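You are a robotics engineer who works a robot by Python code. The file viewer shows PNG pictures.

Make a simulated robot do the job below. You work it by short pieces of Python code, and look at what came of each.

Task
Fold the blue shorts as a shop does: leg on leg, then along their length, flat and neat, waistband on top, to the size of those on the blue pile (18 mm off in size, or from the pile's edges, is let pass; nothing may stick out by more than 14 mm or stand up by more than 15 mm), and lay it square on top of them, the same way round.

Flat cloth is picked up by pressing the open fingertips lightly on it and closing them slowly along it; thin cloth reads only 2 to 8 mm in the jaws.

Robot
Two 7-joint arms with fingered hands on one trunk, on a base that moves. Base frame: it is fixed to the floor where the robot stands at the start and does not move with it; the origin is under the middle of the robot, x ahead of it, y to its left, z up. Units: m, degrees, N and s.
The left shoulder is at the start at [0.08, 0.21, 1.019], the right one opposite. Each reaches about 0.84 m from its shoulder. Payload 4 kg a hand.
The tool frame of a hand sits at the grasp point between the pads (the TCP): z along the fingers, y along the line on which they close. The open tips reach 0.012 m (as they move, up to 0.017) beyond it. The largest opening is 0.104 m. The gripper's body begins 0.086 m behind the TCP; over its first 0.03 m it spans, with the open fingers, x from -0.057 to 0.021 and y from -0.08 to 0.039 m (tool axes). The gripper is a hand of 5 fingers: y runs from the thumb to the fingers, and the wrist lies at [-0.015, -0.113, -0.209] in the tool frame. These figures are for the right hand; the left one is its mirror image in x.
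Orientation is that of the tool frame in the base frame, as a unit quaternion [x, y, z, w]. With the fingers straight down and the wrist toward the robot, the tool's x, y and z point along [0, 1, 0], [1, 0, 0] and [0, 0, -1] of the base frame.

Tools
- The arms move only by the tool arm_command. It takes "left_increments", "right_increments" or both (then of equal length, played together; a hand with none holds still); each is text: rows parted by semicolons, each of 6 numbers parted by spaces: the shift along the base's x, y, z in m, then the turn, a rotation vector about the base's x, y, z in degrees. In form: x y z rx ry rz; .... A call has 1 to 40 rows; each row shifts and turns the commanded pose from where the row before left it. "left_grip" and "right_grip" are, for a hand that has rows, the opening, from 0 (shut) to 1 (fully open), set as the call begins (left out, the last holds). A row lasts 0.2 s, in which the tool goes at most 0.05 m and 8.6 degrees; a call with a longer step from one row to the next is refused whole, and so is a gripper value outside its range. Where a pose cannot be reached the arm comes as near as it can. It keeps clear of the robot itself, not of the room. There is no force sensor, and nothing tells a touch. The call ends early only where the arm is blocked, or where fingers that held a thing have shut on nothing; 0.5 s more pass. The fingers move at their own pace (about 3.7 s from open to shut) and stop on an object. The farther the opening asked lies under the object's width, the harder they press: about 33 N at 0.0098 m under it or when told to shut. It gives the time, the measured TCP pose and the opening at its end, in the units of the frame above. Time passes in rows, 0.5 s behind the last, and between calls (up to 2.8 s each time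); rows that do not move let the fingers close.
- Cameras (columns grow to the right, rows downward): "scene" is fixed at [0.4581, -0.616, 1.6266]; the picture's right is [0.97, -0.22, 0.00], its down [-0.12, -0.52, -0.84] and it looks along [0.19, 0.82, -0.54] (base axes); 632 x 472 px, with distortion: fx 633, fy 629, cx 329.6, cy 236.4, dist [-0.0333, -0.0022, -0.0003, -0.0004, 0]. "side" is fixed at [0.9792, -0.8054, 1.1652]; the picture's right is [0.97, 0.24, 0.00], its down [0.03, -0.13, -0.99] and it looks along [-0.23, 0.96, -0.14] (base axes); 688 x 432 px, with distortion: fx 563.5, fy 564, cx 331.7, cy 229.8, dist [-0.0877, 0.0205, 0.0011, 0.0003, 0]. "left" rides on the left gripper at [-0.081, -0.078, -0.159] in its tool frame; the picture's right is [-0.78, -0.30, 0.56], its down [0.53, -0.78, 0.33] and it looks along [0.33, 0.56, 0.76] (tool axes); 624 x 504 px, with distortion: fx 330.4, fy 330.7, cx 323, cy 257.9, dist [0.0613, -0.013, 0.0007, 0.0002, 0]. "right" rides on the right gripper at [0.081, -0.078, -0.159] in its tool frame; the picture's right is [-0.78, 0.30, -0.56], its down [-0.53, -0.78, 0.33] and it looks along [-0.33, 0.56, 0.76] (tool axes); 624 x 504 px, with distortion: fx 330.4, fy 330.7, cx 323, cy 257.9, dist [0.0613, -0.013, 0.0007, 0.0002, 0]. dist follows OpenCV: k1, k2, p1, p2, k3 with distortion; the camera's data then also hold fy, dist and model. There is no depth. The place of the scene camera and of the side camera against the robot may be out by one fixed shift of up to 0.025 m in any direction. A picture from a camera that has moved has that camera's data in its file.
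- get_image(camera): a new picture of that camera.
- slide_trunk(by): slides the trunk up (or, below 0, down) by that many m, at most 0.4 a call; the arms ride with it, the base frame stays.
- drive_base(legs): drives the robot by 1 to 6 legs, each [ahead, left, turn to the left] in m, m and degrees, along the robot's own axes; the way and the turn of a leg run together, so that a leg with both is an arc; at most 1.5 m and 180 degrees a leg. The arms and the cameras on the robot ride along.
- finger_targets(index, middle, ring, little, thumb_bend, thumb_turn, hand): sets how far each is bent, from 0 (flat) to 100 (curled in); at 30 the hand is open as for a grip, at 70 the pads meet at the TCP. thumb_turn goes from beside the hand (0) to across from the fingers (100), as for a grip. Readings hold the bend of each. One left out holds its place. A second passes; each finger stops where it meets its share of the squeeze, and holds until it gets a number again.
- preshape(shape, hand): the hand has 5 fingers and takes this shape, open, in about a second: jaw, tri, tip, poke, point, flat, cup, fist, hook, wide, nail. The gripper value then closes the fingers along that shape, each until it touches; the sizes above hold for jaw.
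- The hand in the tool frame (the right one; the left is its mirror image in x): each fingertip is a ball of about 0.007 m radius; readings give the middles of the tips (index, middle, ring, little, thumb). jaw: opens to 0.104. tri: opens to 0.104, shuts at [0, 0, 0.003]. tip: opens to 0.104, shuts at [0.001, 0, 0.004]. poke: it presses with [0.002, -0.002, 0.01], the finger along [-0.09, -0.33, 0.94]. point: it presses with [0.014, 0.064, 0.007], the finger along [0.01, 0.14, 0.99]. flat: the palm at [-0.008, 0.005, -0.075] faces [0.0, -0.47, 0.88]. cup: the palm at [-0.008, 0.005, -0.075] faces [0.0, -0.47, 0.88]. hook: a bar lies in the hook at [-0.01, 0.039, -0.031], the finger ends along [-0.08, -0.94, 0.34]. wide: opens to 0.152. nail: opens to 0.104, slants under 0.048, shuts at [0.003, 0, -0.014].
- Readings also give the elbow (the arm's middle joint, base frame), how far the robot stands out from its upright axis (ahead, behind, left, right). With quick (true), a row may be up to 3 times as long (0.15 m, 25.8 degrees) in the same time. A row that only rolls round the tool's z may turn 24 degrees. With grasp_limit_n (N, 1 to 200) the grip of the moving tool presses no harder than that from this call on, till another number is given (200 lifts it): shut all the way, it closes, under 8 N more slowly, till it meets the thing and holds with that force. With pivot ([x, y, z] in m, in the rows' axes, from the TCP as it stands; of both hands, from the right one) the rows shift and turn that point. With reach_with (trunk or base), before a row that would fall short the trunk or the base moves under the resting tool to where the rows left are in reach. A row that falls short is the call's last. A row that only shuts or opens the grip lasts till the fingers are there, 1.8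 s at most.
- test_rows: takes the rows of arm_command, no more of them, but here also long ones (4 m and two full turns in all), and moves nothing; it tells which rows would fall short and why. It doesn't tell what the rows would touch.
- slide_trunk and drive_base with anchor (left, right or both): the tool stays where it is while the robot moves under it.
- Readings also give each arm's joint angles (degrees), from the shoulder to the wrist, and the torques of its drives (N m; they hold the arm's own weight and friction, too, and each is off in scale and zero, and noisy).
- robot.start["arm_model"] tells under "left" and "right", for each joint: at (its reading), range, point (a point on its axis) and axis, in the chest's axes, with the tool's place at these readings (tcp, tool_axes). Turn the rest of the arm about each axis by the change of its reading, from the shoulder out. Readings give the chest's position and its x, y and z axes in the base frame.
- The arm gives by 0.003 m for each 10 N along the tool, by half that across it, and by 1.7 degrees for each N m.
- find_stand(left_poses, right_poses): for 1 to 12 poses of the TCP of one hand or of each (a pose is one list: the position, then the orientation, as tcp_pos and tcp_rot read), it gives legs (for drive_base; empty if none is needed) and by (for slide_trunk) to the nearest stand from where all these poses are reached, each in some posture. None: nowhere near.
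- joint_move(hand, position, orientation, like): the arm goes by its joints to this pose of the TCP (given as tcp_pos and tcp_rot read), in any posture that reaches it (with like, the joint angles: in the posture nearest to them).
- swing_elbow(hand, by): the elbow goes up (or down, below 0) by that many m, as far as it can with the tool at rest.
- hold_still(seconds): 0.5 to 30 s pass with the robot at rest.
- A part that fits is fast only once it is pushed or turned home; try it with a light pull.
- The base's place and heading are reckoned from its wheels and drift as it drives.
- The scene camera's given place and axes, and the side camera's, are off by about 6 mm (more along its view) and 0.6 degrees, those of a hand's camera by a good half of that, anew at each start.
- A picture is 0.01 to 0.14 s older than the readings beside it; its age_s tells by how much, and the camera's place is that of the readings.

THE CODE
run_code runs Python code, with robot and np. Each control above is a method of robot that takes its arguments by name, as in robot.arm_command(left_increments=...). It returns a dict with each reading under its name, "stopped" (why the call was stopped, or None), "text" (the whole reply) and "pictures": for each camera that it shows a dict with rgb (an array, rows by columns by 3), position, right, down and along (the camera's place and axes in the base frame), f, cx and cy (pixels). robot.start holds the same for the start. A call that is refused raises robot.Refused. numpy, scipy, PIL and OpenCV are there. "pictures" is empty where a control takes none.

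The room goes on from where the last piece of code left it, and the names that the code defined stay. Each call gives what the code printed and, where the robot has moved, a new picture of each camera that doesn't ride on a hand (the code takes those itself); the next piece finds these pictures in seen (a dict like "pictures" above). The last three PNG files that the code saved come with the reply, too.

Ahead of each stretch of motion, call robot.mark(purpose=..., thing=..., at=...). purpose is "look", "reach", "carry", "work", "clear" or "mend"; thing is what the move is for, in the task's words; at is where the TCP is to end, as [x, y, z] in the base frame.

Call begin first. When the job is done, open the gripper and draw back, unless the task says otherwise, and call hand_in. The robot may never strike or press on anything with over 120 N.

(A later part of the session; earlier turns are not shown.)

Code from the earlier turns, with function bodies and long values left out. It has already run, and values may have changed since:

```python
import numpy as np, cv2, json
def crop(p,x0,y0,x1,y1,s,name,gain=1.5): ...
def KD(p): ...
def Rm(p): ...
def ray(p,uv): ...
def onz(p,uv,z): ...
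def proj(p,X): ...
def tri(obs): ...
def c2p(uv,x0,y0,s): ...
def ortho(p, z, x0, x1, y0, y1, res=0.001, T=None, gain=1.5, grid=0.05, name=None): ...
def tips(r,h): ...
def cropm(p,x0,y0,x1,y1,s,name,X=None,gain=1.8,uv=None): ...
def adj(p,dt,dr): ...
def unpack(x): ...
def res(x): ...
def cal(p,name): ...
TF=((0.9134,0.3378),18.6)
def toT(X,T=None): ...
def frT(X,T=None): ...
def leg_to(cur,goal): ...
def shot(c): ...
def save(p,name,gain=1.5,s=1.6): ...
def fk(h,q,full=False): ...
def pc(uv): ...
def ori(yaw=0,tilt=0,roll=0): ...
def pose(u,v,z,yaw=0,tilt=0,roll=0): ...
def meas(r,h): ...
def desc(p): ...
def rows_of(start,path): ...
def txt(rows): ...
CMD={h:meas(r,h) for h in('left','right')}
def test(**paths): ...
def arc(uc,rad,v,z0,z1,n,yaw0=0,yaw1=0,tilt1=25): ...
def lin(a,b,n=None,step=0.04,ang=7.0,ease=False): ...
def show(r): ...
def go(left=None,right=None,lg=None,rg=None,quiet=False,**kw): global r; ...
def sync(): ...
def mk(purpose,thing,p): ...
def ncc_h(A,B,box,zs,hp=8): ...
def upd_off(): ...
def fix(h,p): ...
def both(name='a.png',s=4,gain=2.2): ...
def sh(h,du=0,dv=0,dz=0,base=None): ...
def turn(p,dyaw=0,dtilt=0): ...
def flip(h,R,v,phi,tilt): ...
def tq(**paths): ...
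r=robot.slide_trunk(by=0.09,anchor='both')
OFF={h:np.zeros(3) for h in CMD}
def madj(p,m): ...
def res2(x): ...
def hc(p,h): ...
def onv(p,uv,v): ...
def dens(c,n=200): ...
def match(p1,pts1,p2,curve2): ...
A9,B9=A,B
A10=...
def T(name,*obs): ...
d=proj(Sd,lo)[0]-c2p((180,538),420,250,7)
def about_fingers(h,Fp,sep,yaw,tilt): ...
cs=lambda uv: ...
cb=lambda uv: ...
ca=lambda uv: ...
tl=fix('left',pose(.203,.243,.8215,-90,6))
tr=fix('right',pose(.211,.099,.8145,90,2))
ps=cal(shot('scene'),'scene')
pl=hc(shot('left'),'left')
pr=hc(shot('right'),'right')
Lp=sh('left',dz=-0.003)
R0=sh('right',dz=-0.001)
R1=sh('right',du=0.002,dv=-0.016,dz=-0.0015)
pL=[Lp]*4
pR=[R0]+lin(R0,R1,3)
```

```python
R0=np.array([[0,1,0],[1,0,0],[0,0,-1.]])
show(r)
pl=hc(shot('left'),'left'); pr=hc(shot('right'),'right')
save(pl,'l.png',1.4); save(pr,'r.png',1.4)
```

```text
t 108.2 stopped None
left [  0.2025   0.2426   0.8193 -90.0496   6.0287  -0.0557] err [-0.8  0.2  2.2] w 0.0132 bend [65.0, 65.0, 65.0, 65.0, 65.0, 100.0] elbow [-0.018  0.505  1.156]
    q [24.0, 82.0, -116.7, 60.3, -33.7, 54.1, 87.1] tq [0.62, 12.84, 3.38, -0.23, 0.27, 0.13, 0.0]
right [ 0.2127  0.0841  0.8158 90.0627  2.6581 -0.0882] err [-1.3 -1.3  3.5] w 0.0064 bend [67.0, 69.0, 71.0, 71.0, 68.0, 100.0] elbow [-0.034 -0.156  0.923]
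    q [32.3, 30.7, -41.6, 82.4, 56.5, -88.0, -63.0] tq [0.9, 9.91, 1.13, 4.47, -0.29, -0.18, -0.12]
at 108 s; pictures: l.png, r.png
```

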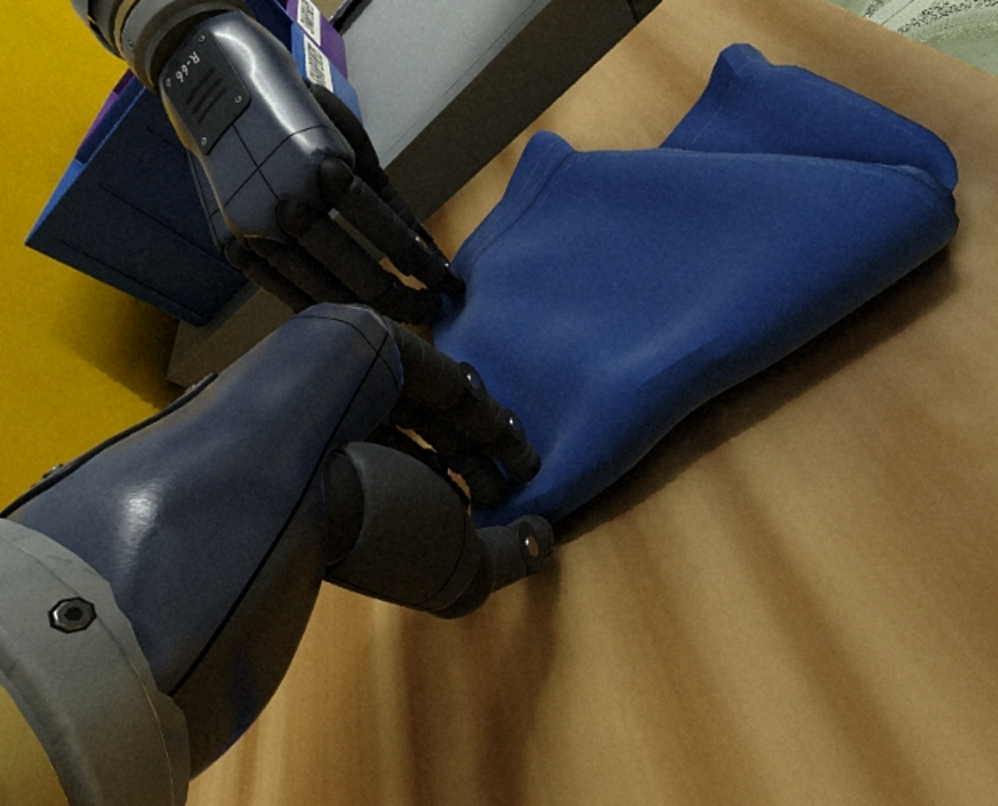

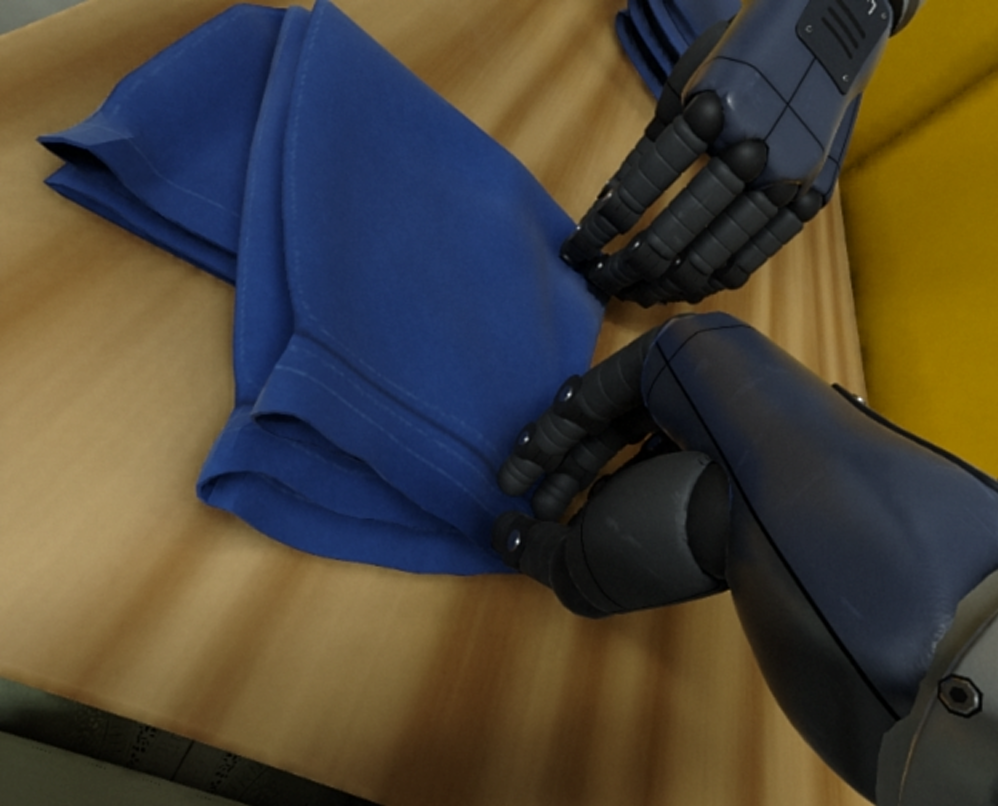

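```python
a=ortho(pr,0.808,-0.0,0.30,-0.0,0.30,0.0004,TF,gain=1.6,name='o1.png')
b=ortho(pl,0.812,-0.0,0.30,-0.0,0.30,0.0004,TF,gain=1.6,name='o2.png')
print(tips(r,'right')); print(tips(r,'left'))
```

```text
[[1.0788 0.4942 0.8118]
 [1.095  0.4973 0.8134]
 [1.1134 0.4992 0.8168]
 [1.1259 0.5048 0.8283]
 [1.0916 0.477  0.8134]]
[[1.0268 0.6166 0.8173]
 [1.0434 0.6226 0.8169]
 [1.0588 0.6281 0.8199]
 [1.0725 0.632  0.8323]
 [1.0235 0.645  0.8145]]
at 108 s; pictures: o1.png, o2.png
```

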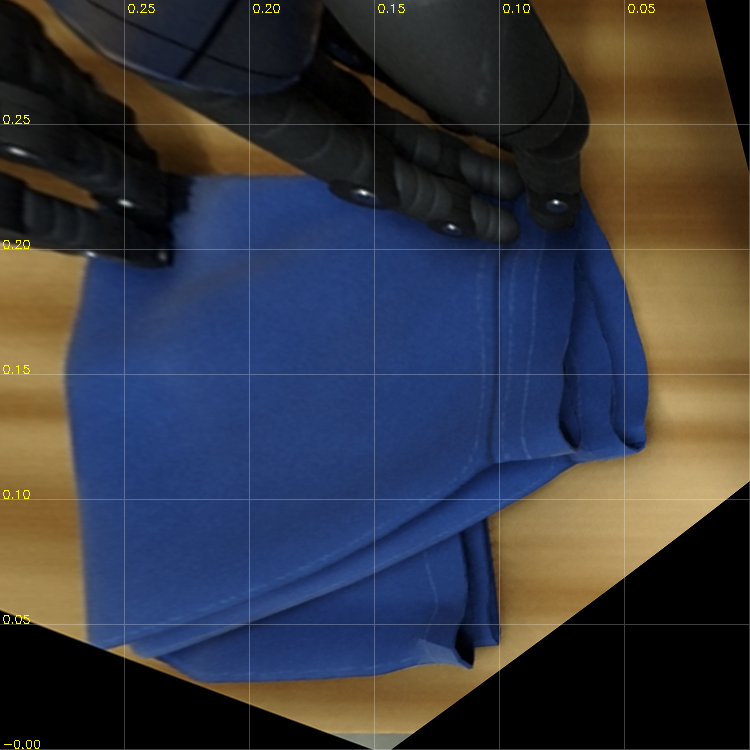

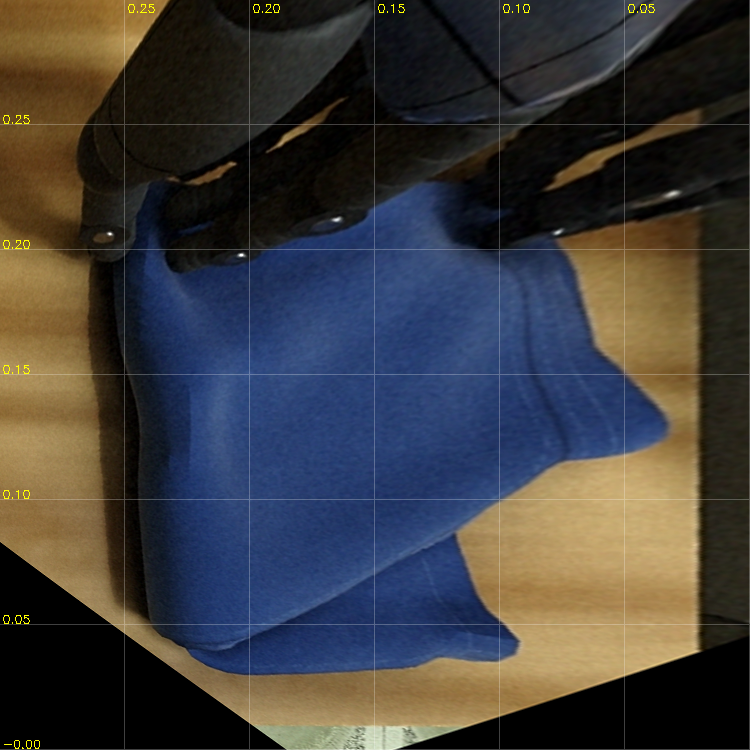

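```python
Lp=sh('left',dz=-0.002)
Ra=sh('right',dz=0.0005)
Rb=sh('right',du=0.001,dv=-0.011,dz=0.0005)
pL=[Lp]*3; pR=[Ra]+lin(Ra,Rb,2)
print(tq(left=pL,right=pR))
mk('mend','blue shorts',Rb)
pl0,pr0=pl,pr
go(left=pL,right=pR)
pl=hc(shot('left'),'left'); pr=hc(shot('right'),'right')
save(pl,'l.png',1.4); save(pr,'r.png',1.4)
a=ortho(pr,0.808,-0.0,0.30,-0.0,0.30,0.0004,TF,gain=1.6,name='o1.png')
```

```text
every row is in reach
True
t 109.3 stopped None
left [  0.2026   0.2428   0.8186 -90.1691   6.0481   0.0638] err [-0.6  0.3  3.5] w 0.0134 bend [64.0, 65.0, 65.0, 65.0, 65.0, 100.0] elbow [-0.018  0.505  1.155]
    q [23.9, 81.8, -116.7, 60.0, -33.6, 54.2, 86.8] tq [1.17, 12.3, 2.7, -0.66, -0.12, 0.07, -0.05]
right [ 0.2134  0.0742  0.8163 90.0601  2.6767  0.025 ] err [-1.7 -0.2  3.5] w 0.0064 bend [62.0, 68.0, 71.0, 71.0, 68.0, 100.0] elbow [-0.036 -0.159  0.923]
    q [33.6, 30.5, -41.2, 82.5, 56.9, -89.0, -64.2] tq [1.71, 10.41, 1.16, 4.44, -0.54, -0.3, -0.32]
at 109 s; pictures: scene, side, l.png, r.png, o1.png
```

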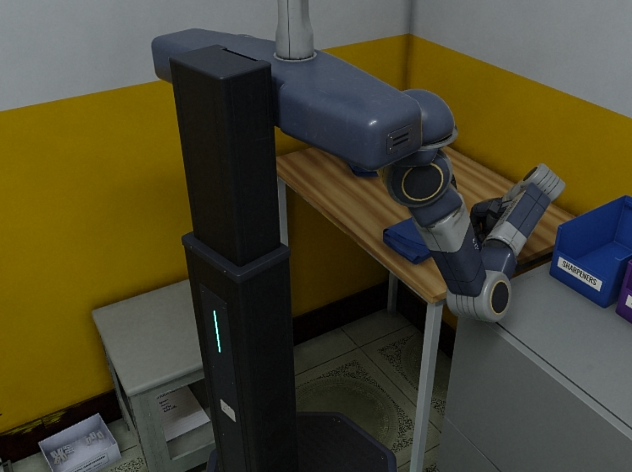

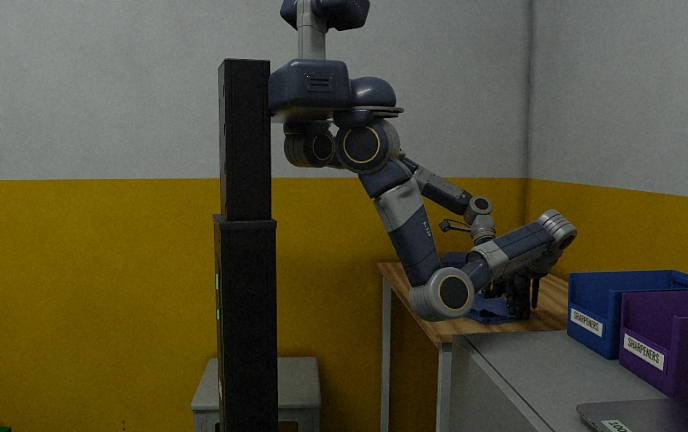

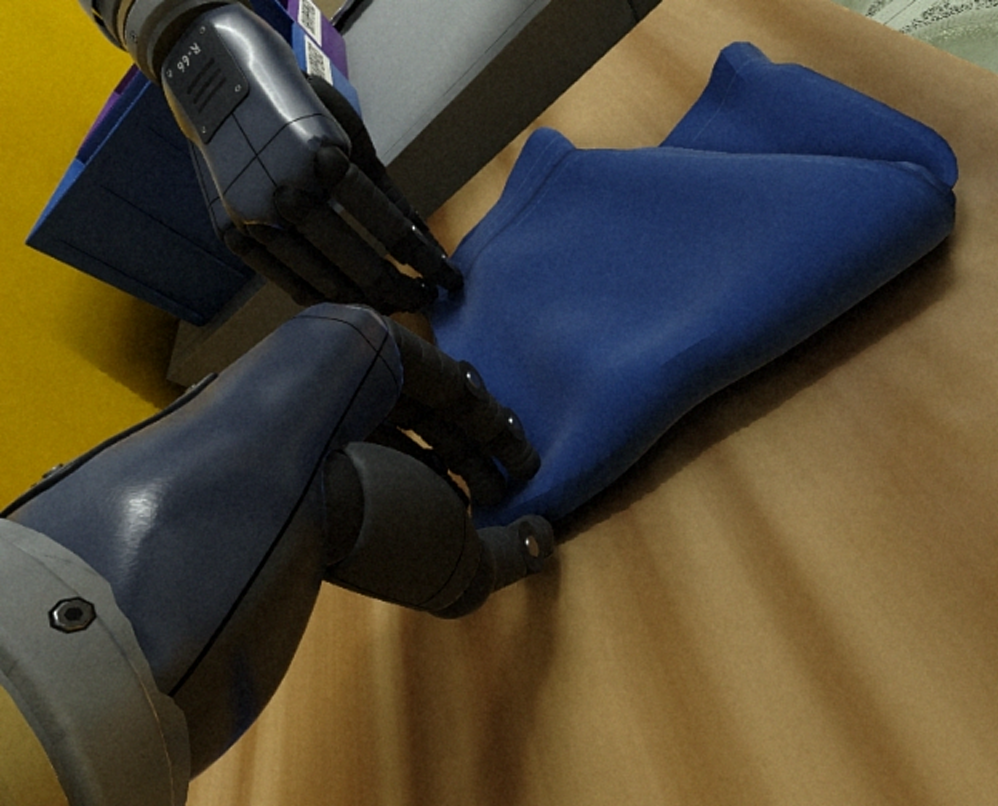

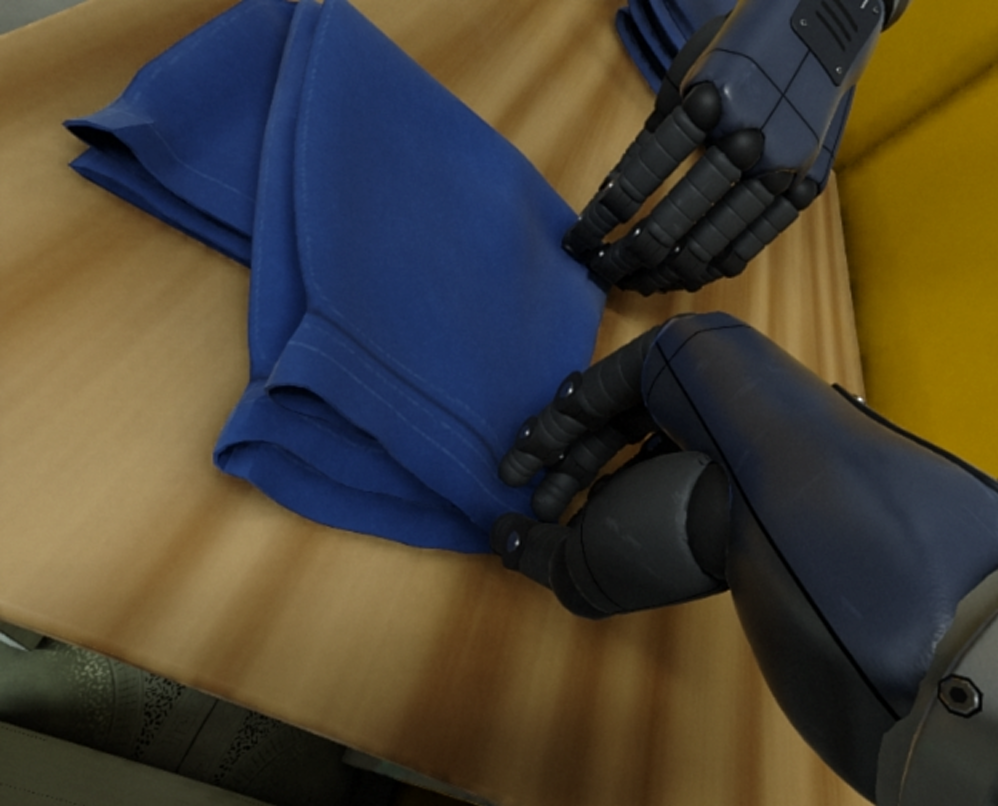

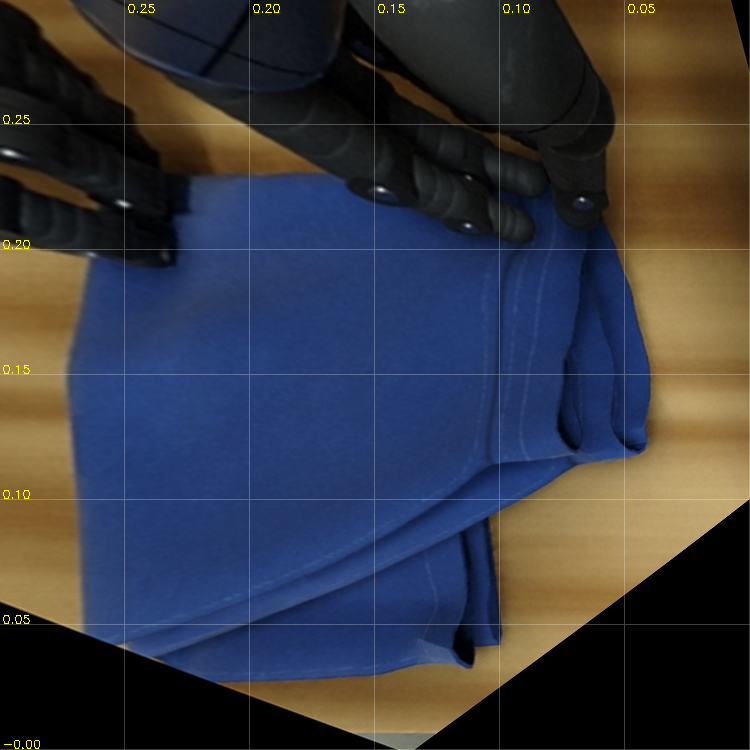

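```python
cropm(pl,520,50,624,180,7,'c1.png',None,2.4)
cropm(pr,110,170,330,360,4,'c2.png',None,2.2)
cropm(pr,20,0,260,180,4,'c3.png',None,2.2)
print(toT(pl['position']),toT(pr['position']))
```

```text
[0.1208 0.3421 0.9698] [ 0.129  -0.0135  0.972 ]
at 109 s; pictures: c1.png, c2.png, c3.png
```

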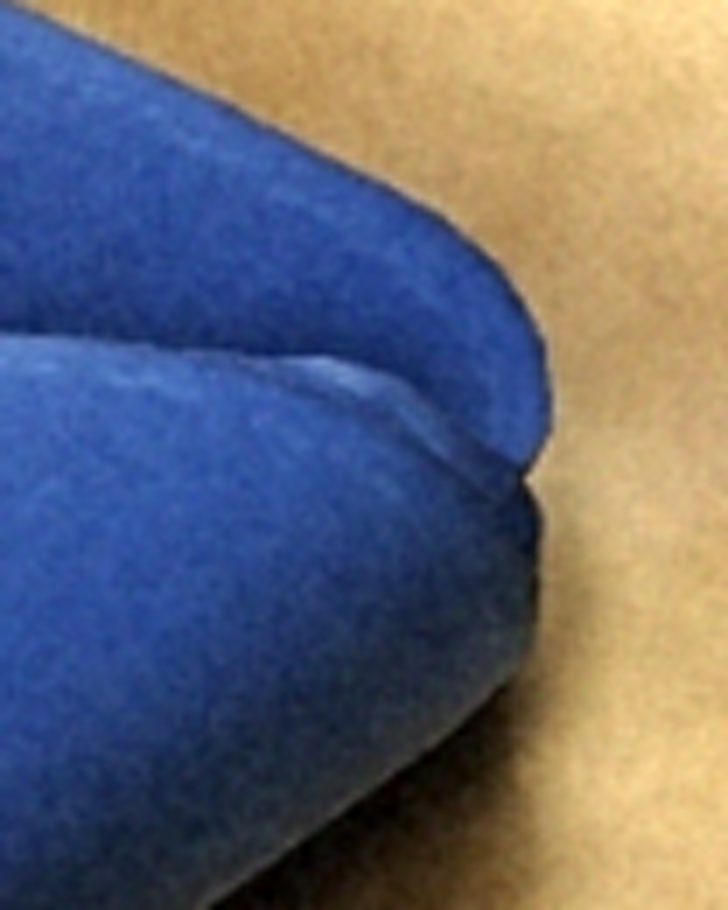

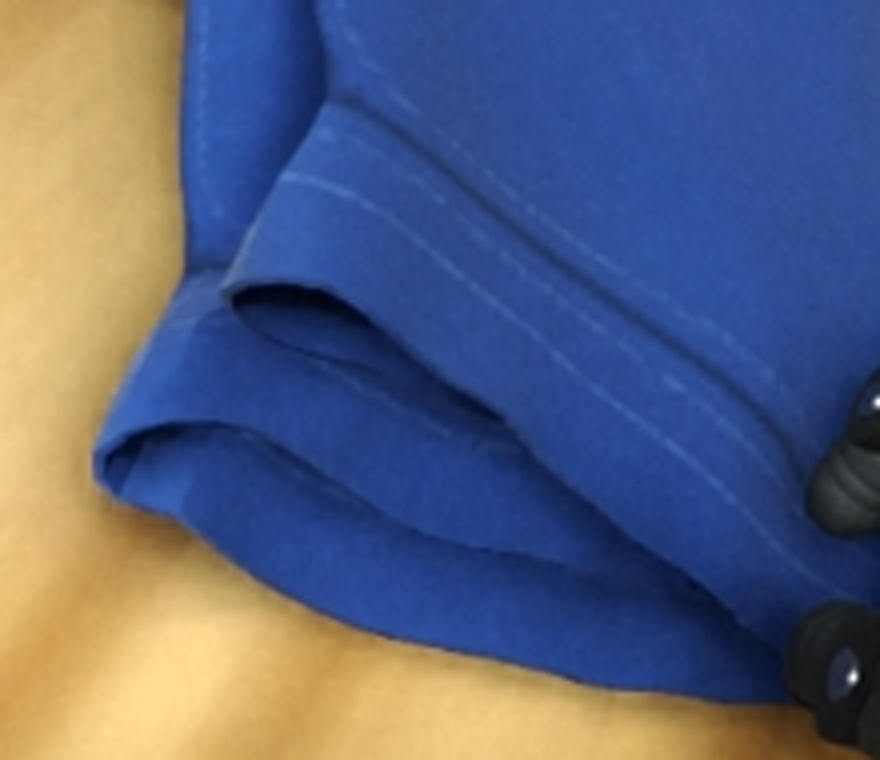

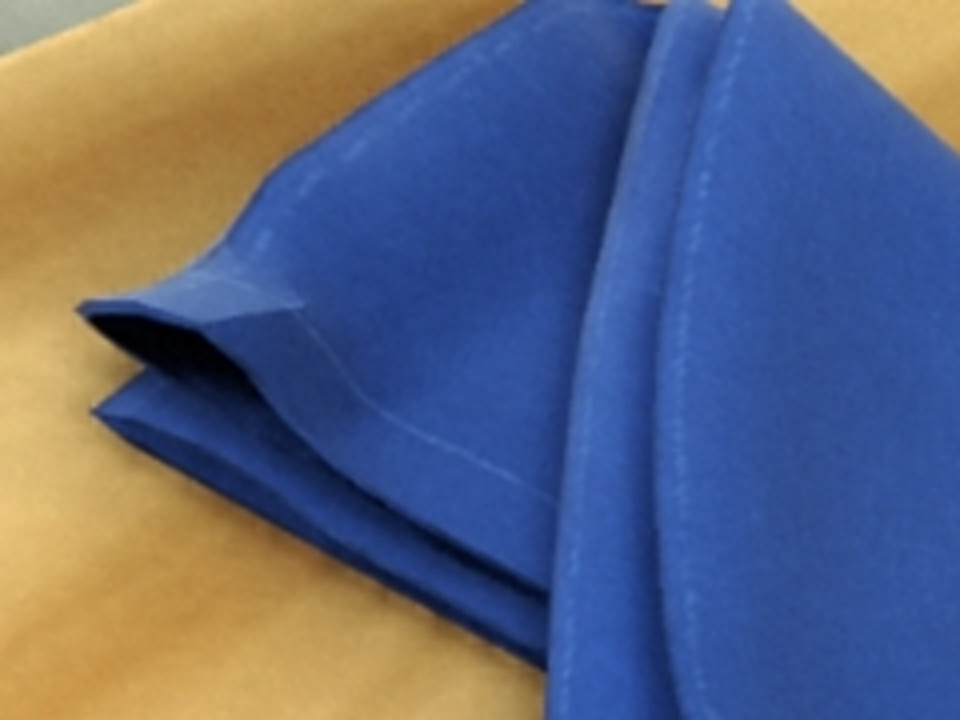

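```python
cropm(pl,300,60,400,160,8,'c1.png',None,2.4)
cropm(pl,410,10,510,110,8,'c2.png',None,2.4)
# epipolar: rays from right cam features projected in the left cam
def epi(pa,uv,pb,zs=(0.80,0.81,0.82,0.83,0.84)):
    for z in zs:
        X=onz(pa,uv,z); X=np.array(X).reshape(-1,3); print(z,toT(X[0]).round(4),np.round(proj(pb,X)[0],1))
print('top corner'); epi(pr,c2p((222,295),110,170,4),pl)
print('top seam'); epi(pr,c2p((330,100),110,170,4),pl)
print('inner corner'); epi(pr,c2p((95,465),110,170,4),pl)
print('hem corner'); epi(pr,c2p((78,308),20,0,4),pl)
```

```text
top corner
0.8 [0.1184 0.0731 0.8   ] [362.9 105.7]
0.81 [0.1191 0.0681 0.81  ] [354.7  94.6]
0.82 [0.1197 0.063  0.82  ] [346.2  83.3]
0.83 [0.1203 0.058  0.83  ] [337.5  71.5]
0.84 [0.1209 0.053  0.84  ] [328.6  59.4]
top seam
0.8 [0.1142 0.1085 0.8   ] [381.5 122.6]
0.81 [0.115  0.1014 0.81  ] [371.7 109.9]
0.82 [0.1159 0.0943 0.82  ] [361.6  96.8]
0.83 [0.1168 0.0872 0.83  ] [351.4  83.5]
0.84 [0.1176 0.0801 0.84  ] [341.   69.8]
inner corner
0.8 [0.1188 0.0461 0.8   ] [353.2  92.2]
0.81 [0.1194 0.0426 0.81  ] [345.9  82.2]
0.82 [0.12   0.0391 0.82  ] [338.2  72. ]
0.83 [0.1206 0.0357 0.83  ] [330.3  61.3]
0.84 [0.1212 0.0322 0.84  ] [322.1  50.2]
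hem corner
0.8 [0.0281 0.1176 0.8   ] [494.5  41.3]
0.81 [0.034 0.11  0.81 ] [476.6  31.2]
0.82 [0.0398 0.1024 0.82  ] [458.7  21. ]
0.83 [0.0457 0.0948 0.83  ] [440.8  10.8]
0.84 [0.0516 0.0871 0.84  ] [422.8   0.4]
at 109 s; pictures: c1.png, c2.png
```

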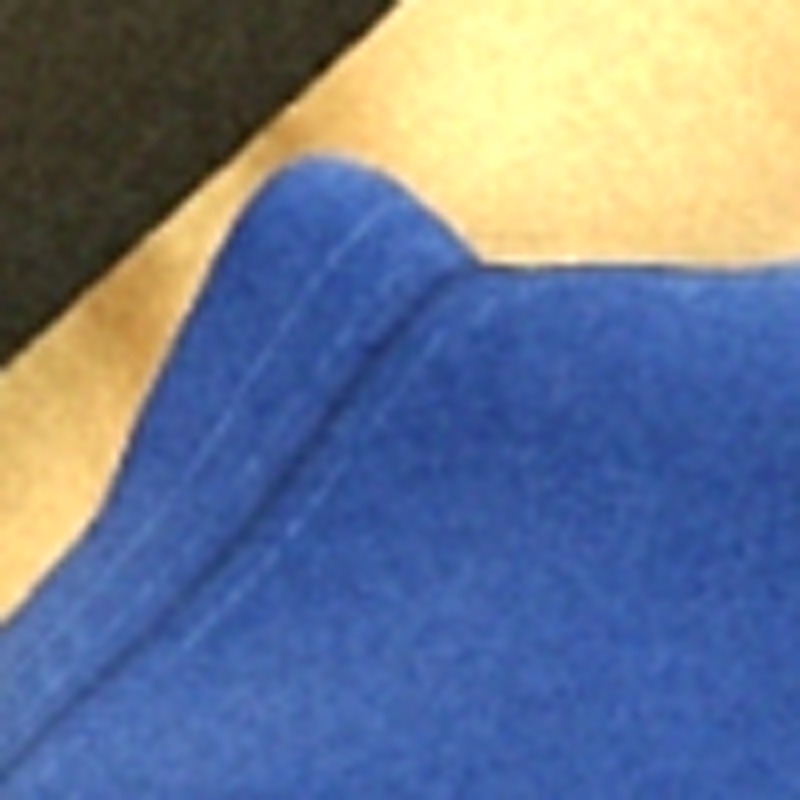

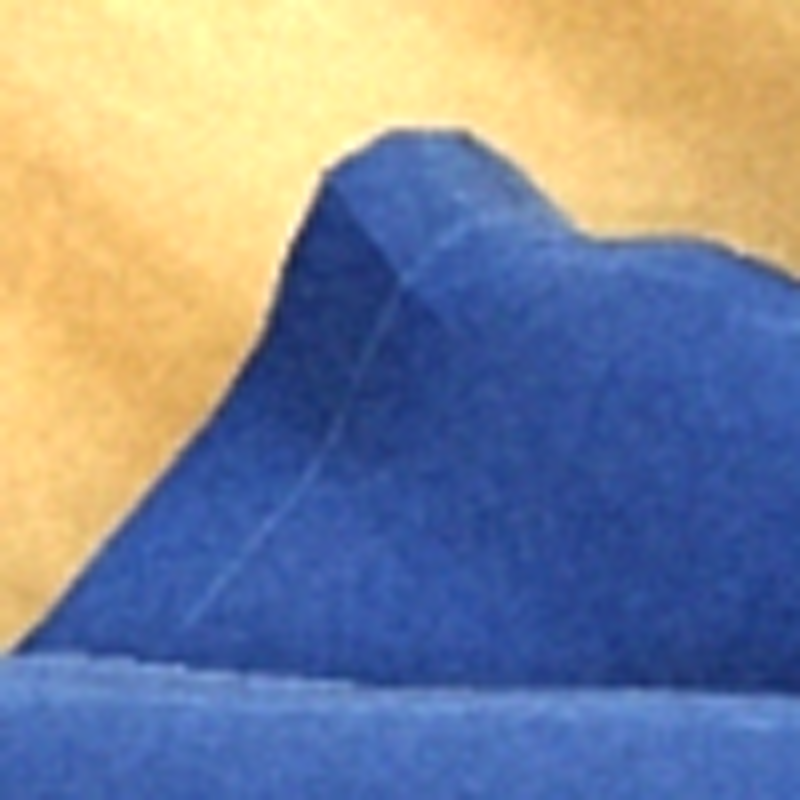

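```python
La=sh('left',dz=0.018); Lb=pose(0.17,0.243,0.858,-87,10); Lc=pose(0.135,0.238,0.862,-85,14.5)
Ra=sh('right',dv=0.002,dz=0.018); Rb=pose(0.185,0.072,0.85,90,2); Rc=pose(0.15,0.07,0.852,90,2)
pL=[La]+lin(La,Lb,2)+lin(Lb,Lc,2); pR=[Ra]+lin(Ra,Rb,2)+lin(Rb,Rc,2)
print(tq(left=pL,right=pR))
mk('mend','blue shorts',Rc)
go(left=pL[:1],right=pR[:1],quiet=True) if False else None
go(left=pL,right=pR,lg=0.385,rg=0.25)
upd_off()
pl=hc(shot('left'),'left'); pr=hc(shot('right'),'right')
save(pl,'l.png',1.4); save(pr,'r.png',1.4)
a=ortho(pr,0.808,-0.0,0.30,-0.0,0.30,0.0004,TF,gain=1.6,name='o1.png')
```

```text
every row is in reach
True
t 110.8 stopped None
left [  0.1338   0.2385   0.8638 -85.2348  14.3629   0.2007] err [-1.2  0.5  1.8] w 0.0411 bend [55.0, 55.0, 54.0, 55.0, 55.0, 100.0] elbow [-0.082  0.565  1.172]
    q [40.6, 85.0, -116.0, 84.2, -32.1, 44.7, 89.8] tq [-0.05, 10.86, 5.29, 0.66, 0.8, 0.08, -0.03]
right [ 0.1482  0.0683  0.853  90.0428  2.3165 -0.032 ] err [-1.8 -1.7  1. ] w 0.0273 bend [60.0, 60.0, 60.0, 60.0, 59.0, 100.0] elbow [-0.079 -0.152  0.905]
    q [38.7, 22.1, -42.0, 101.2, 53.1, -98.6, -57.5] tq [-0.78, 9.3, 0.84, 5.73, 0.67, 0.29, -0.03]
at 111 s; pictures: scene, side, l.png, r.png, o1.png
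```

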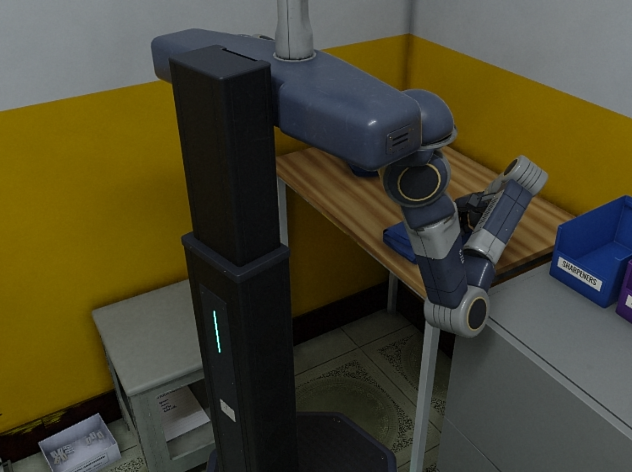

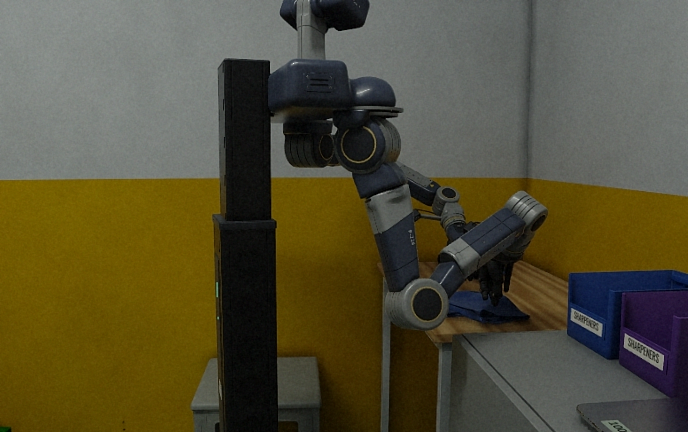

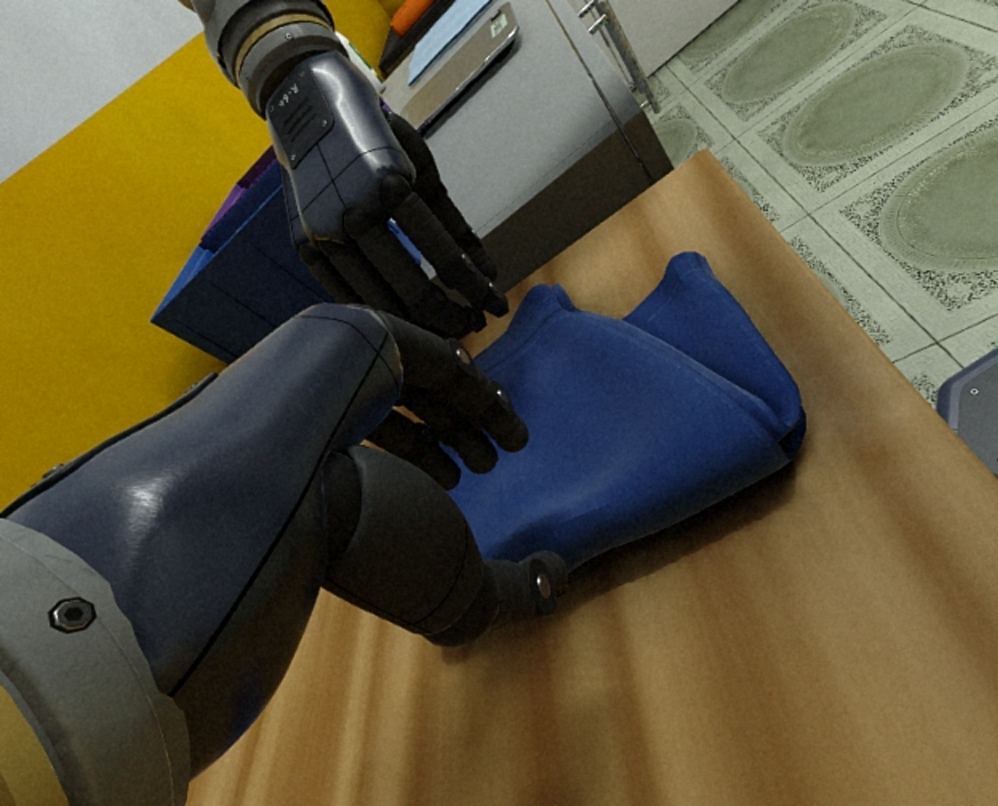

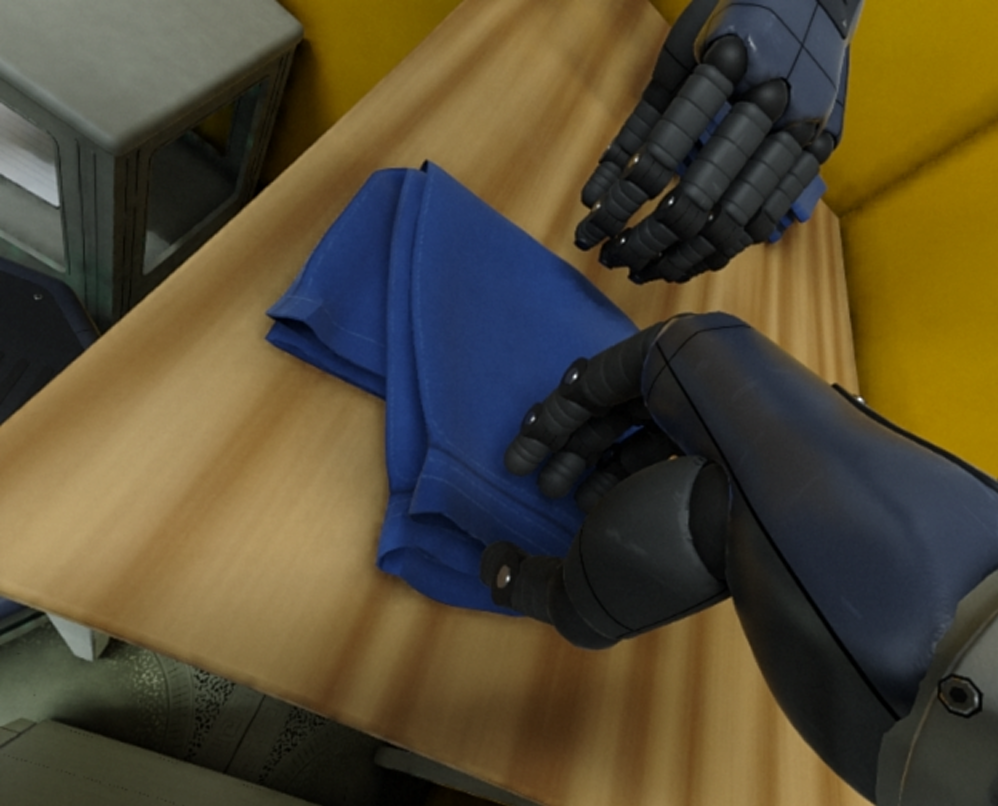

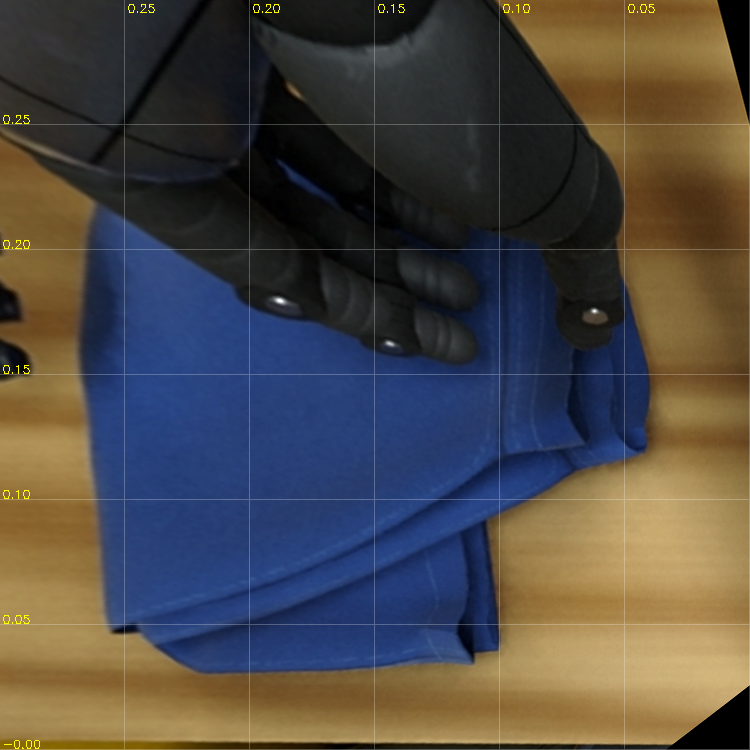

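```python
acc=[shot('side') for _ in range(6)]
sd=cal(acc[0],'side'); sd=dict(sd); sd['rgb']=np.mean([a['rgb'].astype(np.float32) for a in acc],0).astype(np.uint8)
pts=[[0.232,0.06,0.80],[0.232,0.06,0.82],[0.228,0.25,0.80],[0.228,0.25,0.83],[0.14,0.245,0.83],[0.05,0.24,0.83],[0.12,0.043,0.80],[0.12,0.062,0.828]]
uv=proj(sd,np.array([frT(p) for p in pts]))+np.array(d)
cropm(sd,435,275,545,335,9,'c1.png',None,2.6,uv=uv)
cropm(pl,410,150,520,330,5,'c2.png',None,2.4)
cropm(pr,160,90,320,260,5,'c3.png',None,2.2)
```

```text
at 111 s; pictures: c1.png, c2.png, c3.png
```

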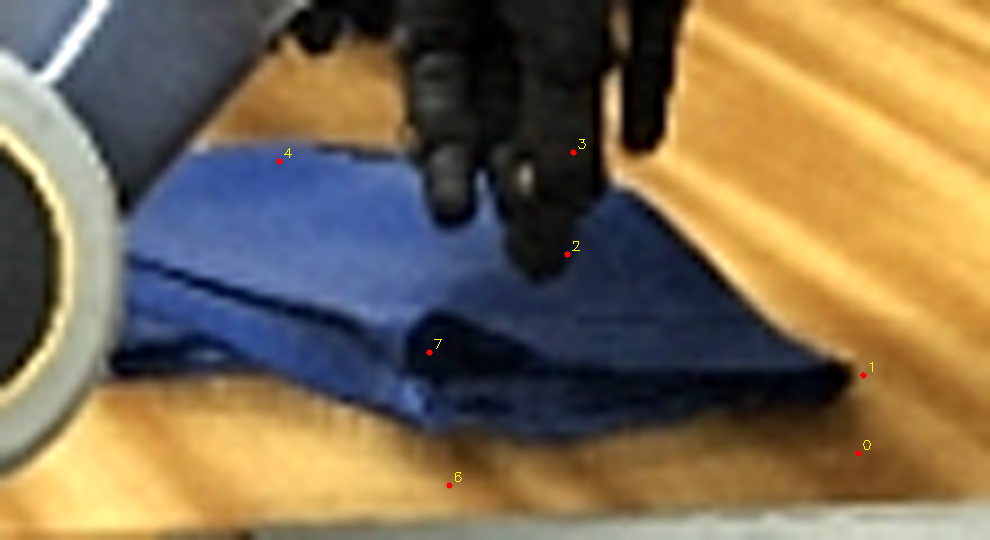

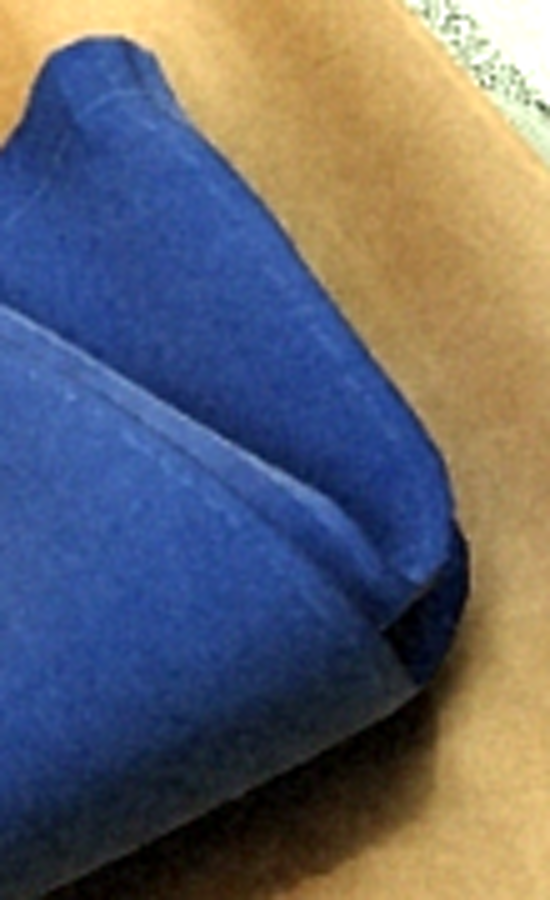

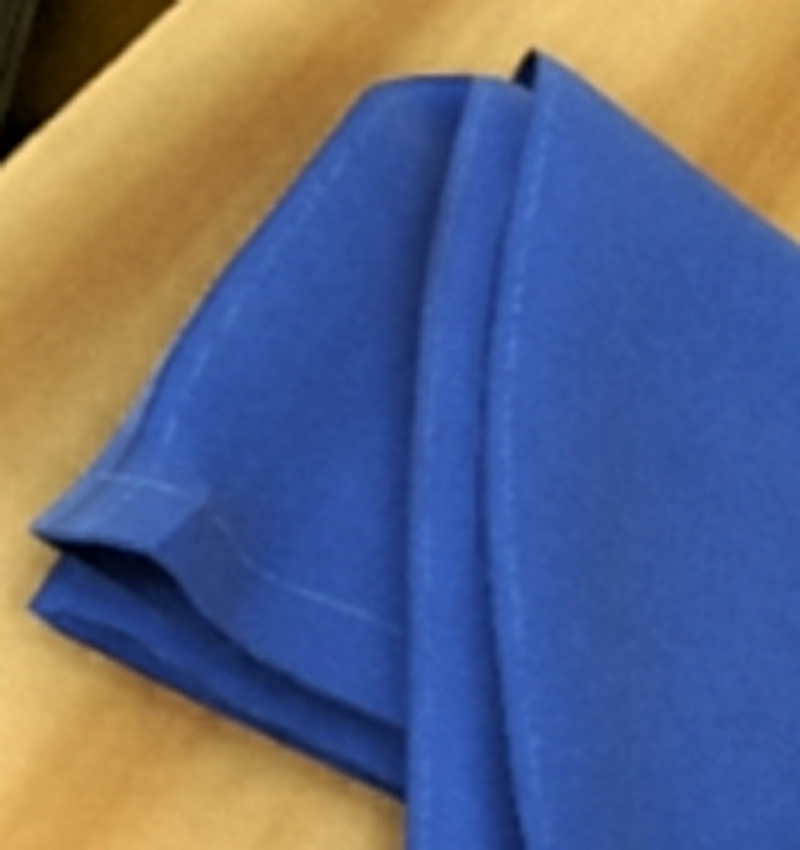

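```python
print(d)
L=lambda x,y:(pl,c2p((x,y),410,150,5)); Rr=lambda x,y:(pr,c2p((x,y),160,90,5))
T('outer fold ext',L(415,688),Rr(533,50))
T('inner fold ext',L(385,632),Rr(525,88))
T('inner top knee',L(325,498),Rr(476,80))
T('inner low knee',L(448,520),Rr(372,85))
T('hem corner',L(150,55),Rr(32,528))
for z in (0.805,0.81,0.815,0.82,0.825):
    print(z,toT(onz(pl,L(415,688)[1],z)[0]).round(4),toT(onz(pl,L(385,632)[1],z)[0]).round(4),toT(onz(pl,L(420,590)[1],z)[0]).round(4))
ortho(pl,0.814,-0.0,0.30,-0.0,0.30,0.0004,TF,gain=1.9,name='o2.png');
```

```text
[1.1461 1.7025]
outer fold ext [0.0478 0.2414 0.818 ] [0.0001 0.0001]
inner fold ext [0.0489 0.2328 0.8173] [0.0014 0.0014]
inner top knee [0.045  0.2172 0.8245] [0.0006 0.0006]
inner low knee [0.0333 0.2172 0.8102] [0.0021 0.0021]
hem corner [0.035  0.1089 0.8112] [0.0001 0.0001]
0.805 [0.0481 0.2335 0.805 ] [0.0479 0.2247 0.805 ] [0.0421 0.2213 0.805 ]
0.81 [0.048  0.2365 0.81  ] [0.0477 0.228  0.81  ] [0.0421 0.2247 0.81  ]
0.815 [0.0478 0.2395 0.815 ] [0.0476 0.2312 0.815 ] [0.042 0.228 0.815]
0.82 [0.0476 0.2426 0.82  ] [0.0474 0.2345 0.82  ] [0.042  0.2313 0.82  ]
0.825 [0.0475 0.2456 0.825 ] [0.0472 0.2377 0.825 ] [0.042  0.2347 0.825 ]
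at 111 s; pictures: o2.png
```

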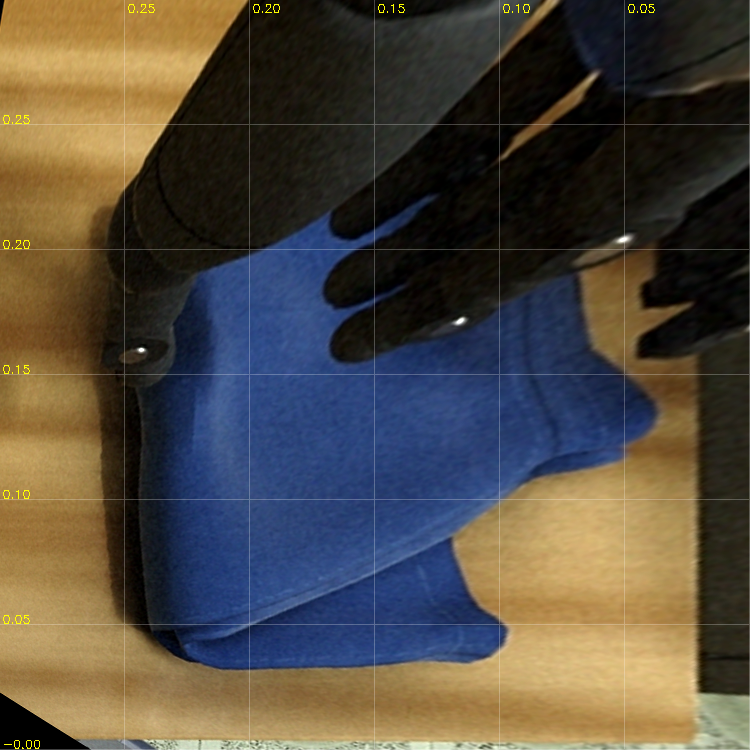

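```python
m=meas(r,'right'); tt=m[1].inv().apply(tips(r,'right')-m[0]); print(tt.round(4))
def place_by(tool_pt,target,yaw,tilt,roll=0):
    R=ori(yaw,tilt,roll); return (frT(target)-R.apply(tool_pt),R)
for tilt in (8,10,12,14):
    P=place_by(tt[4],[0.149,0.045,0.8072],90,tilt)
    print(tilt,desc(P).round(4)); print(np.array([toT(P[0]+P[1].apply(x)) for x in tt]).round(4))
print(OFF)
cropm(pr,220,270,380,400,6,'c2.png',np.array([frT([0.149,0.045,0.801]),frT([0.143,0.085,0.822]),frT([0.16,0.085,0.82])]),2.4);
```

```text
[[ 0.006   0.0196  0.004 ]
 [-0.0106  0.0199  0.0045]
 [-0.0278  0.0209 -0.0002]
 [-0.0431  0.0221 -0.0124]
 [ 0.0004 -0.0211  0.0033]]
8 [ 0.1494  0.0654  0.8134 90.      8.      0.    ]
[[0.1434 0.0854 0.8122]
 [0.16   0.0858 0.8117]
 [0.1772 0.0861 0.8165]
 [0.1925 0.0856 0.8288]
 [0.149  0.045  0.8072]]
10 [ 0.1494  0.0652  0.8141 90.     10.      0.    ]
[[0.1434 0.0852 0.8136]
 [0.16   0.0856 0.8131]
 [0.1772 0.0858 0.8179]
 [0.1925 0.0848 0.8302]
 [0.149  0.045  0.8072]]
12 [ 0.1494  0.065   0.8148 90.     12.      0.    ]
[[0.1434 0.085  0.815 ]
 [0.16   0.0854 0.8146]
 [0.1772 0.0854 0.8194]
 [0.1925 0.084  0.8315]
 [0.149  0.045  0.8072]]
14 [ 0.1494  0.0647  0.8155 90.     14.      0.    ]
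[[0.1434 0.0847 0.8164]
 [0.16   0.0851 0.816 ]
 [0.1772 0.0849 0.8208]
 [0.1925 0.0831 0.8329]
 [0.149  0.045  0.8072]]
{'left': array([-0.0013,  0.0001,  0.0018]), 'right': array([-0.0011, -0.0022,  0.001 ])}
at 111 s; pictures: c2.png
```

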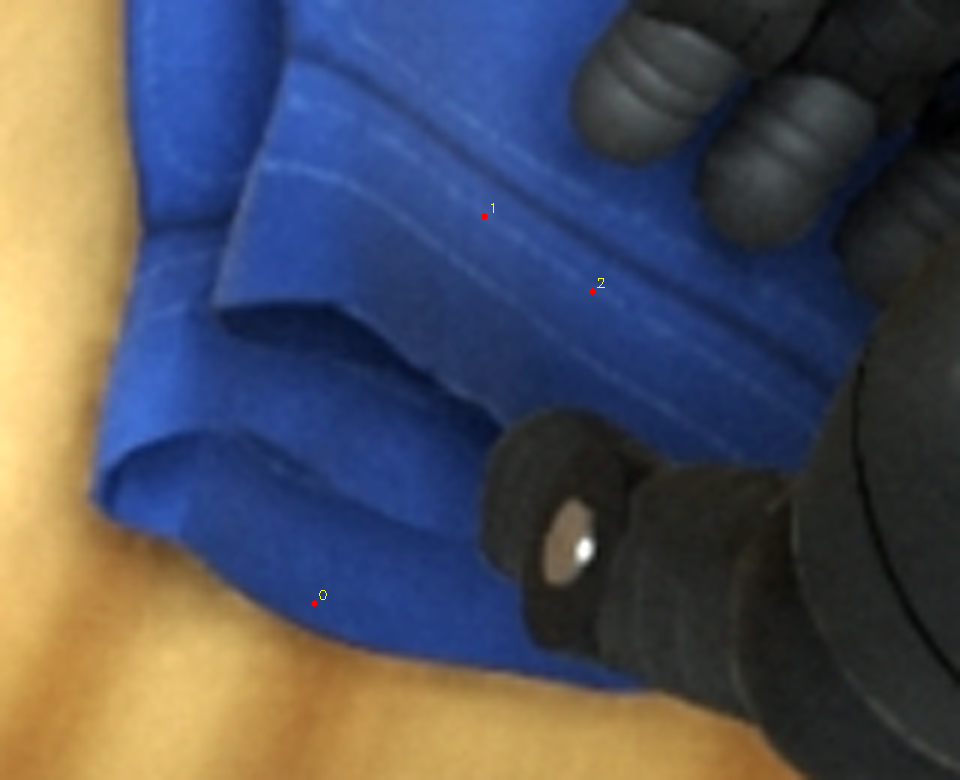

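```python
P=fix('right',place_by(tt[4],[0.149,0.0465,0.8072],90,10))
Pm=sh('right',dz=0.012,base=P)
pR=lin(CMD['right'],Pm,2)+lin(Pm,P,2)
print(tq(right=pR))
mk('work','blue shorts',P)
go(right=pR)
print(np.array([toT(x) for x in tips(r,'right')]).round(4))
pl=hc(shot('left'),'left'); pr=hc(shot('right'),'right')
save(pl,'l.png',1.4); save(pr,'r.png',1.4)
a=ortho(pr,0.808,-0.0,0.30,-0.0,0.30,0.0004,TF,gain=1.6,name='o1.png')
```

```text
every row is in reach
True
t 112.0 stopped None
left [  0.134    0.2383   0.8637 -85.2174  14.4512   0.0619] err [-1.   0.3  1.7] w 0.0411 bend [55.0, 55.0, 54.0, 55.0, 55.0, 100.0] elbow [-0.081  0.564  1.171]
    q [40.5, 85.0, -116.0, 84.0, -32.1, 44.8, 89.8] tq [0.23, 10.67, 4.97, 0.6, 0.72, 0.11, -0.01]
right [ 0.1496  0.0657  0.8157 90.1068  9.9025  0.1134] err [-1.6 -2.7  2.6] w 0.0275 bend [60.0, 60.0, 60.0, 60.0, 59.0, 100.0] elbow [-0.112 -0.139  0.896]
    q [42.9, 15.4, -39.8, 95.5, 56.2, -94.0, -70.1] tq [-1.23, 6.99, 0.03, 4.61, 0.25, 0.11, -0.16]
[[0.1435 0.0857 0.8151]
 [0.1601 0.0861 0.8147]
 [0.1773 0.0863 0.8194]
 [0.1927 0.0855 0.8316]
 [0.1491 0.0462 0.8107]]
at 112 s; pictures: scene, side, l.png, r.png, o1.png
```

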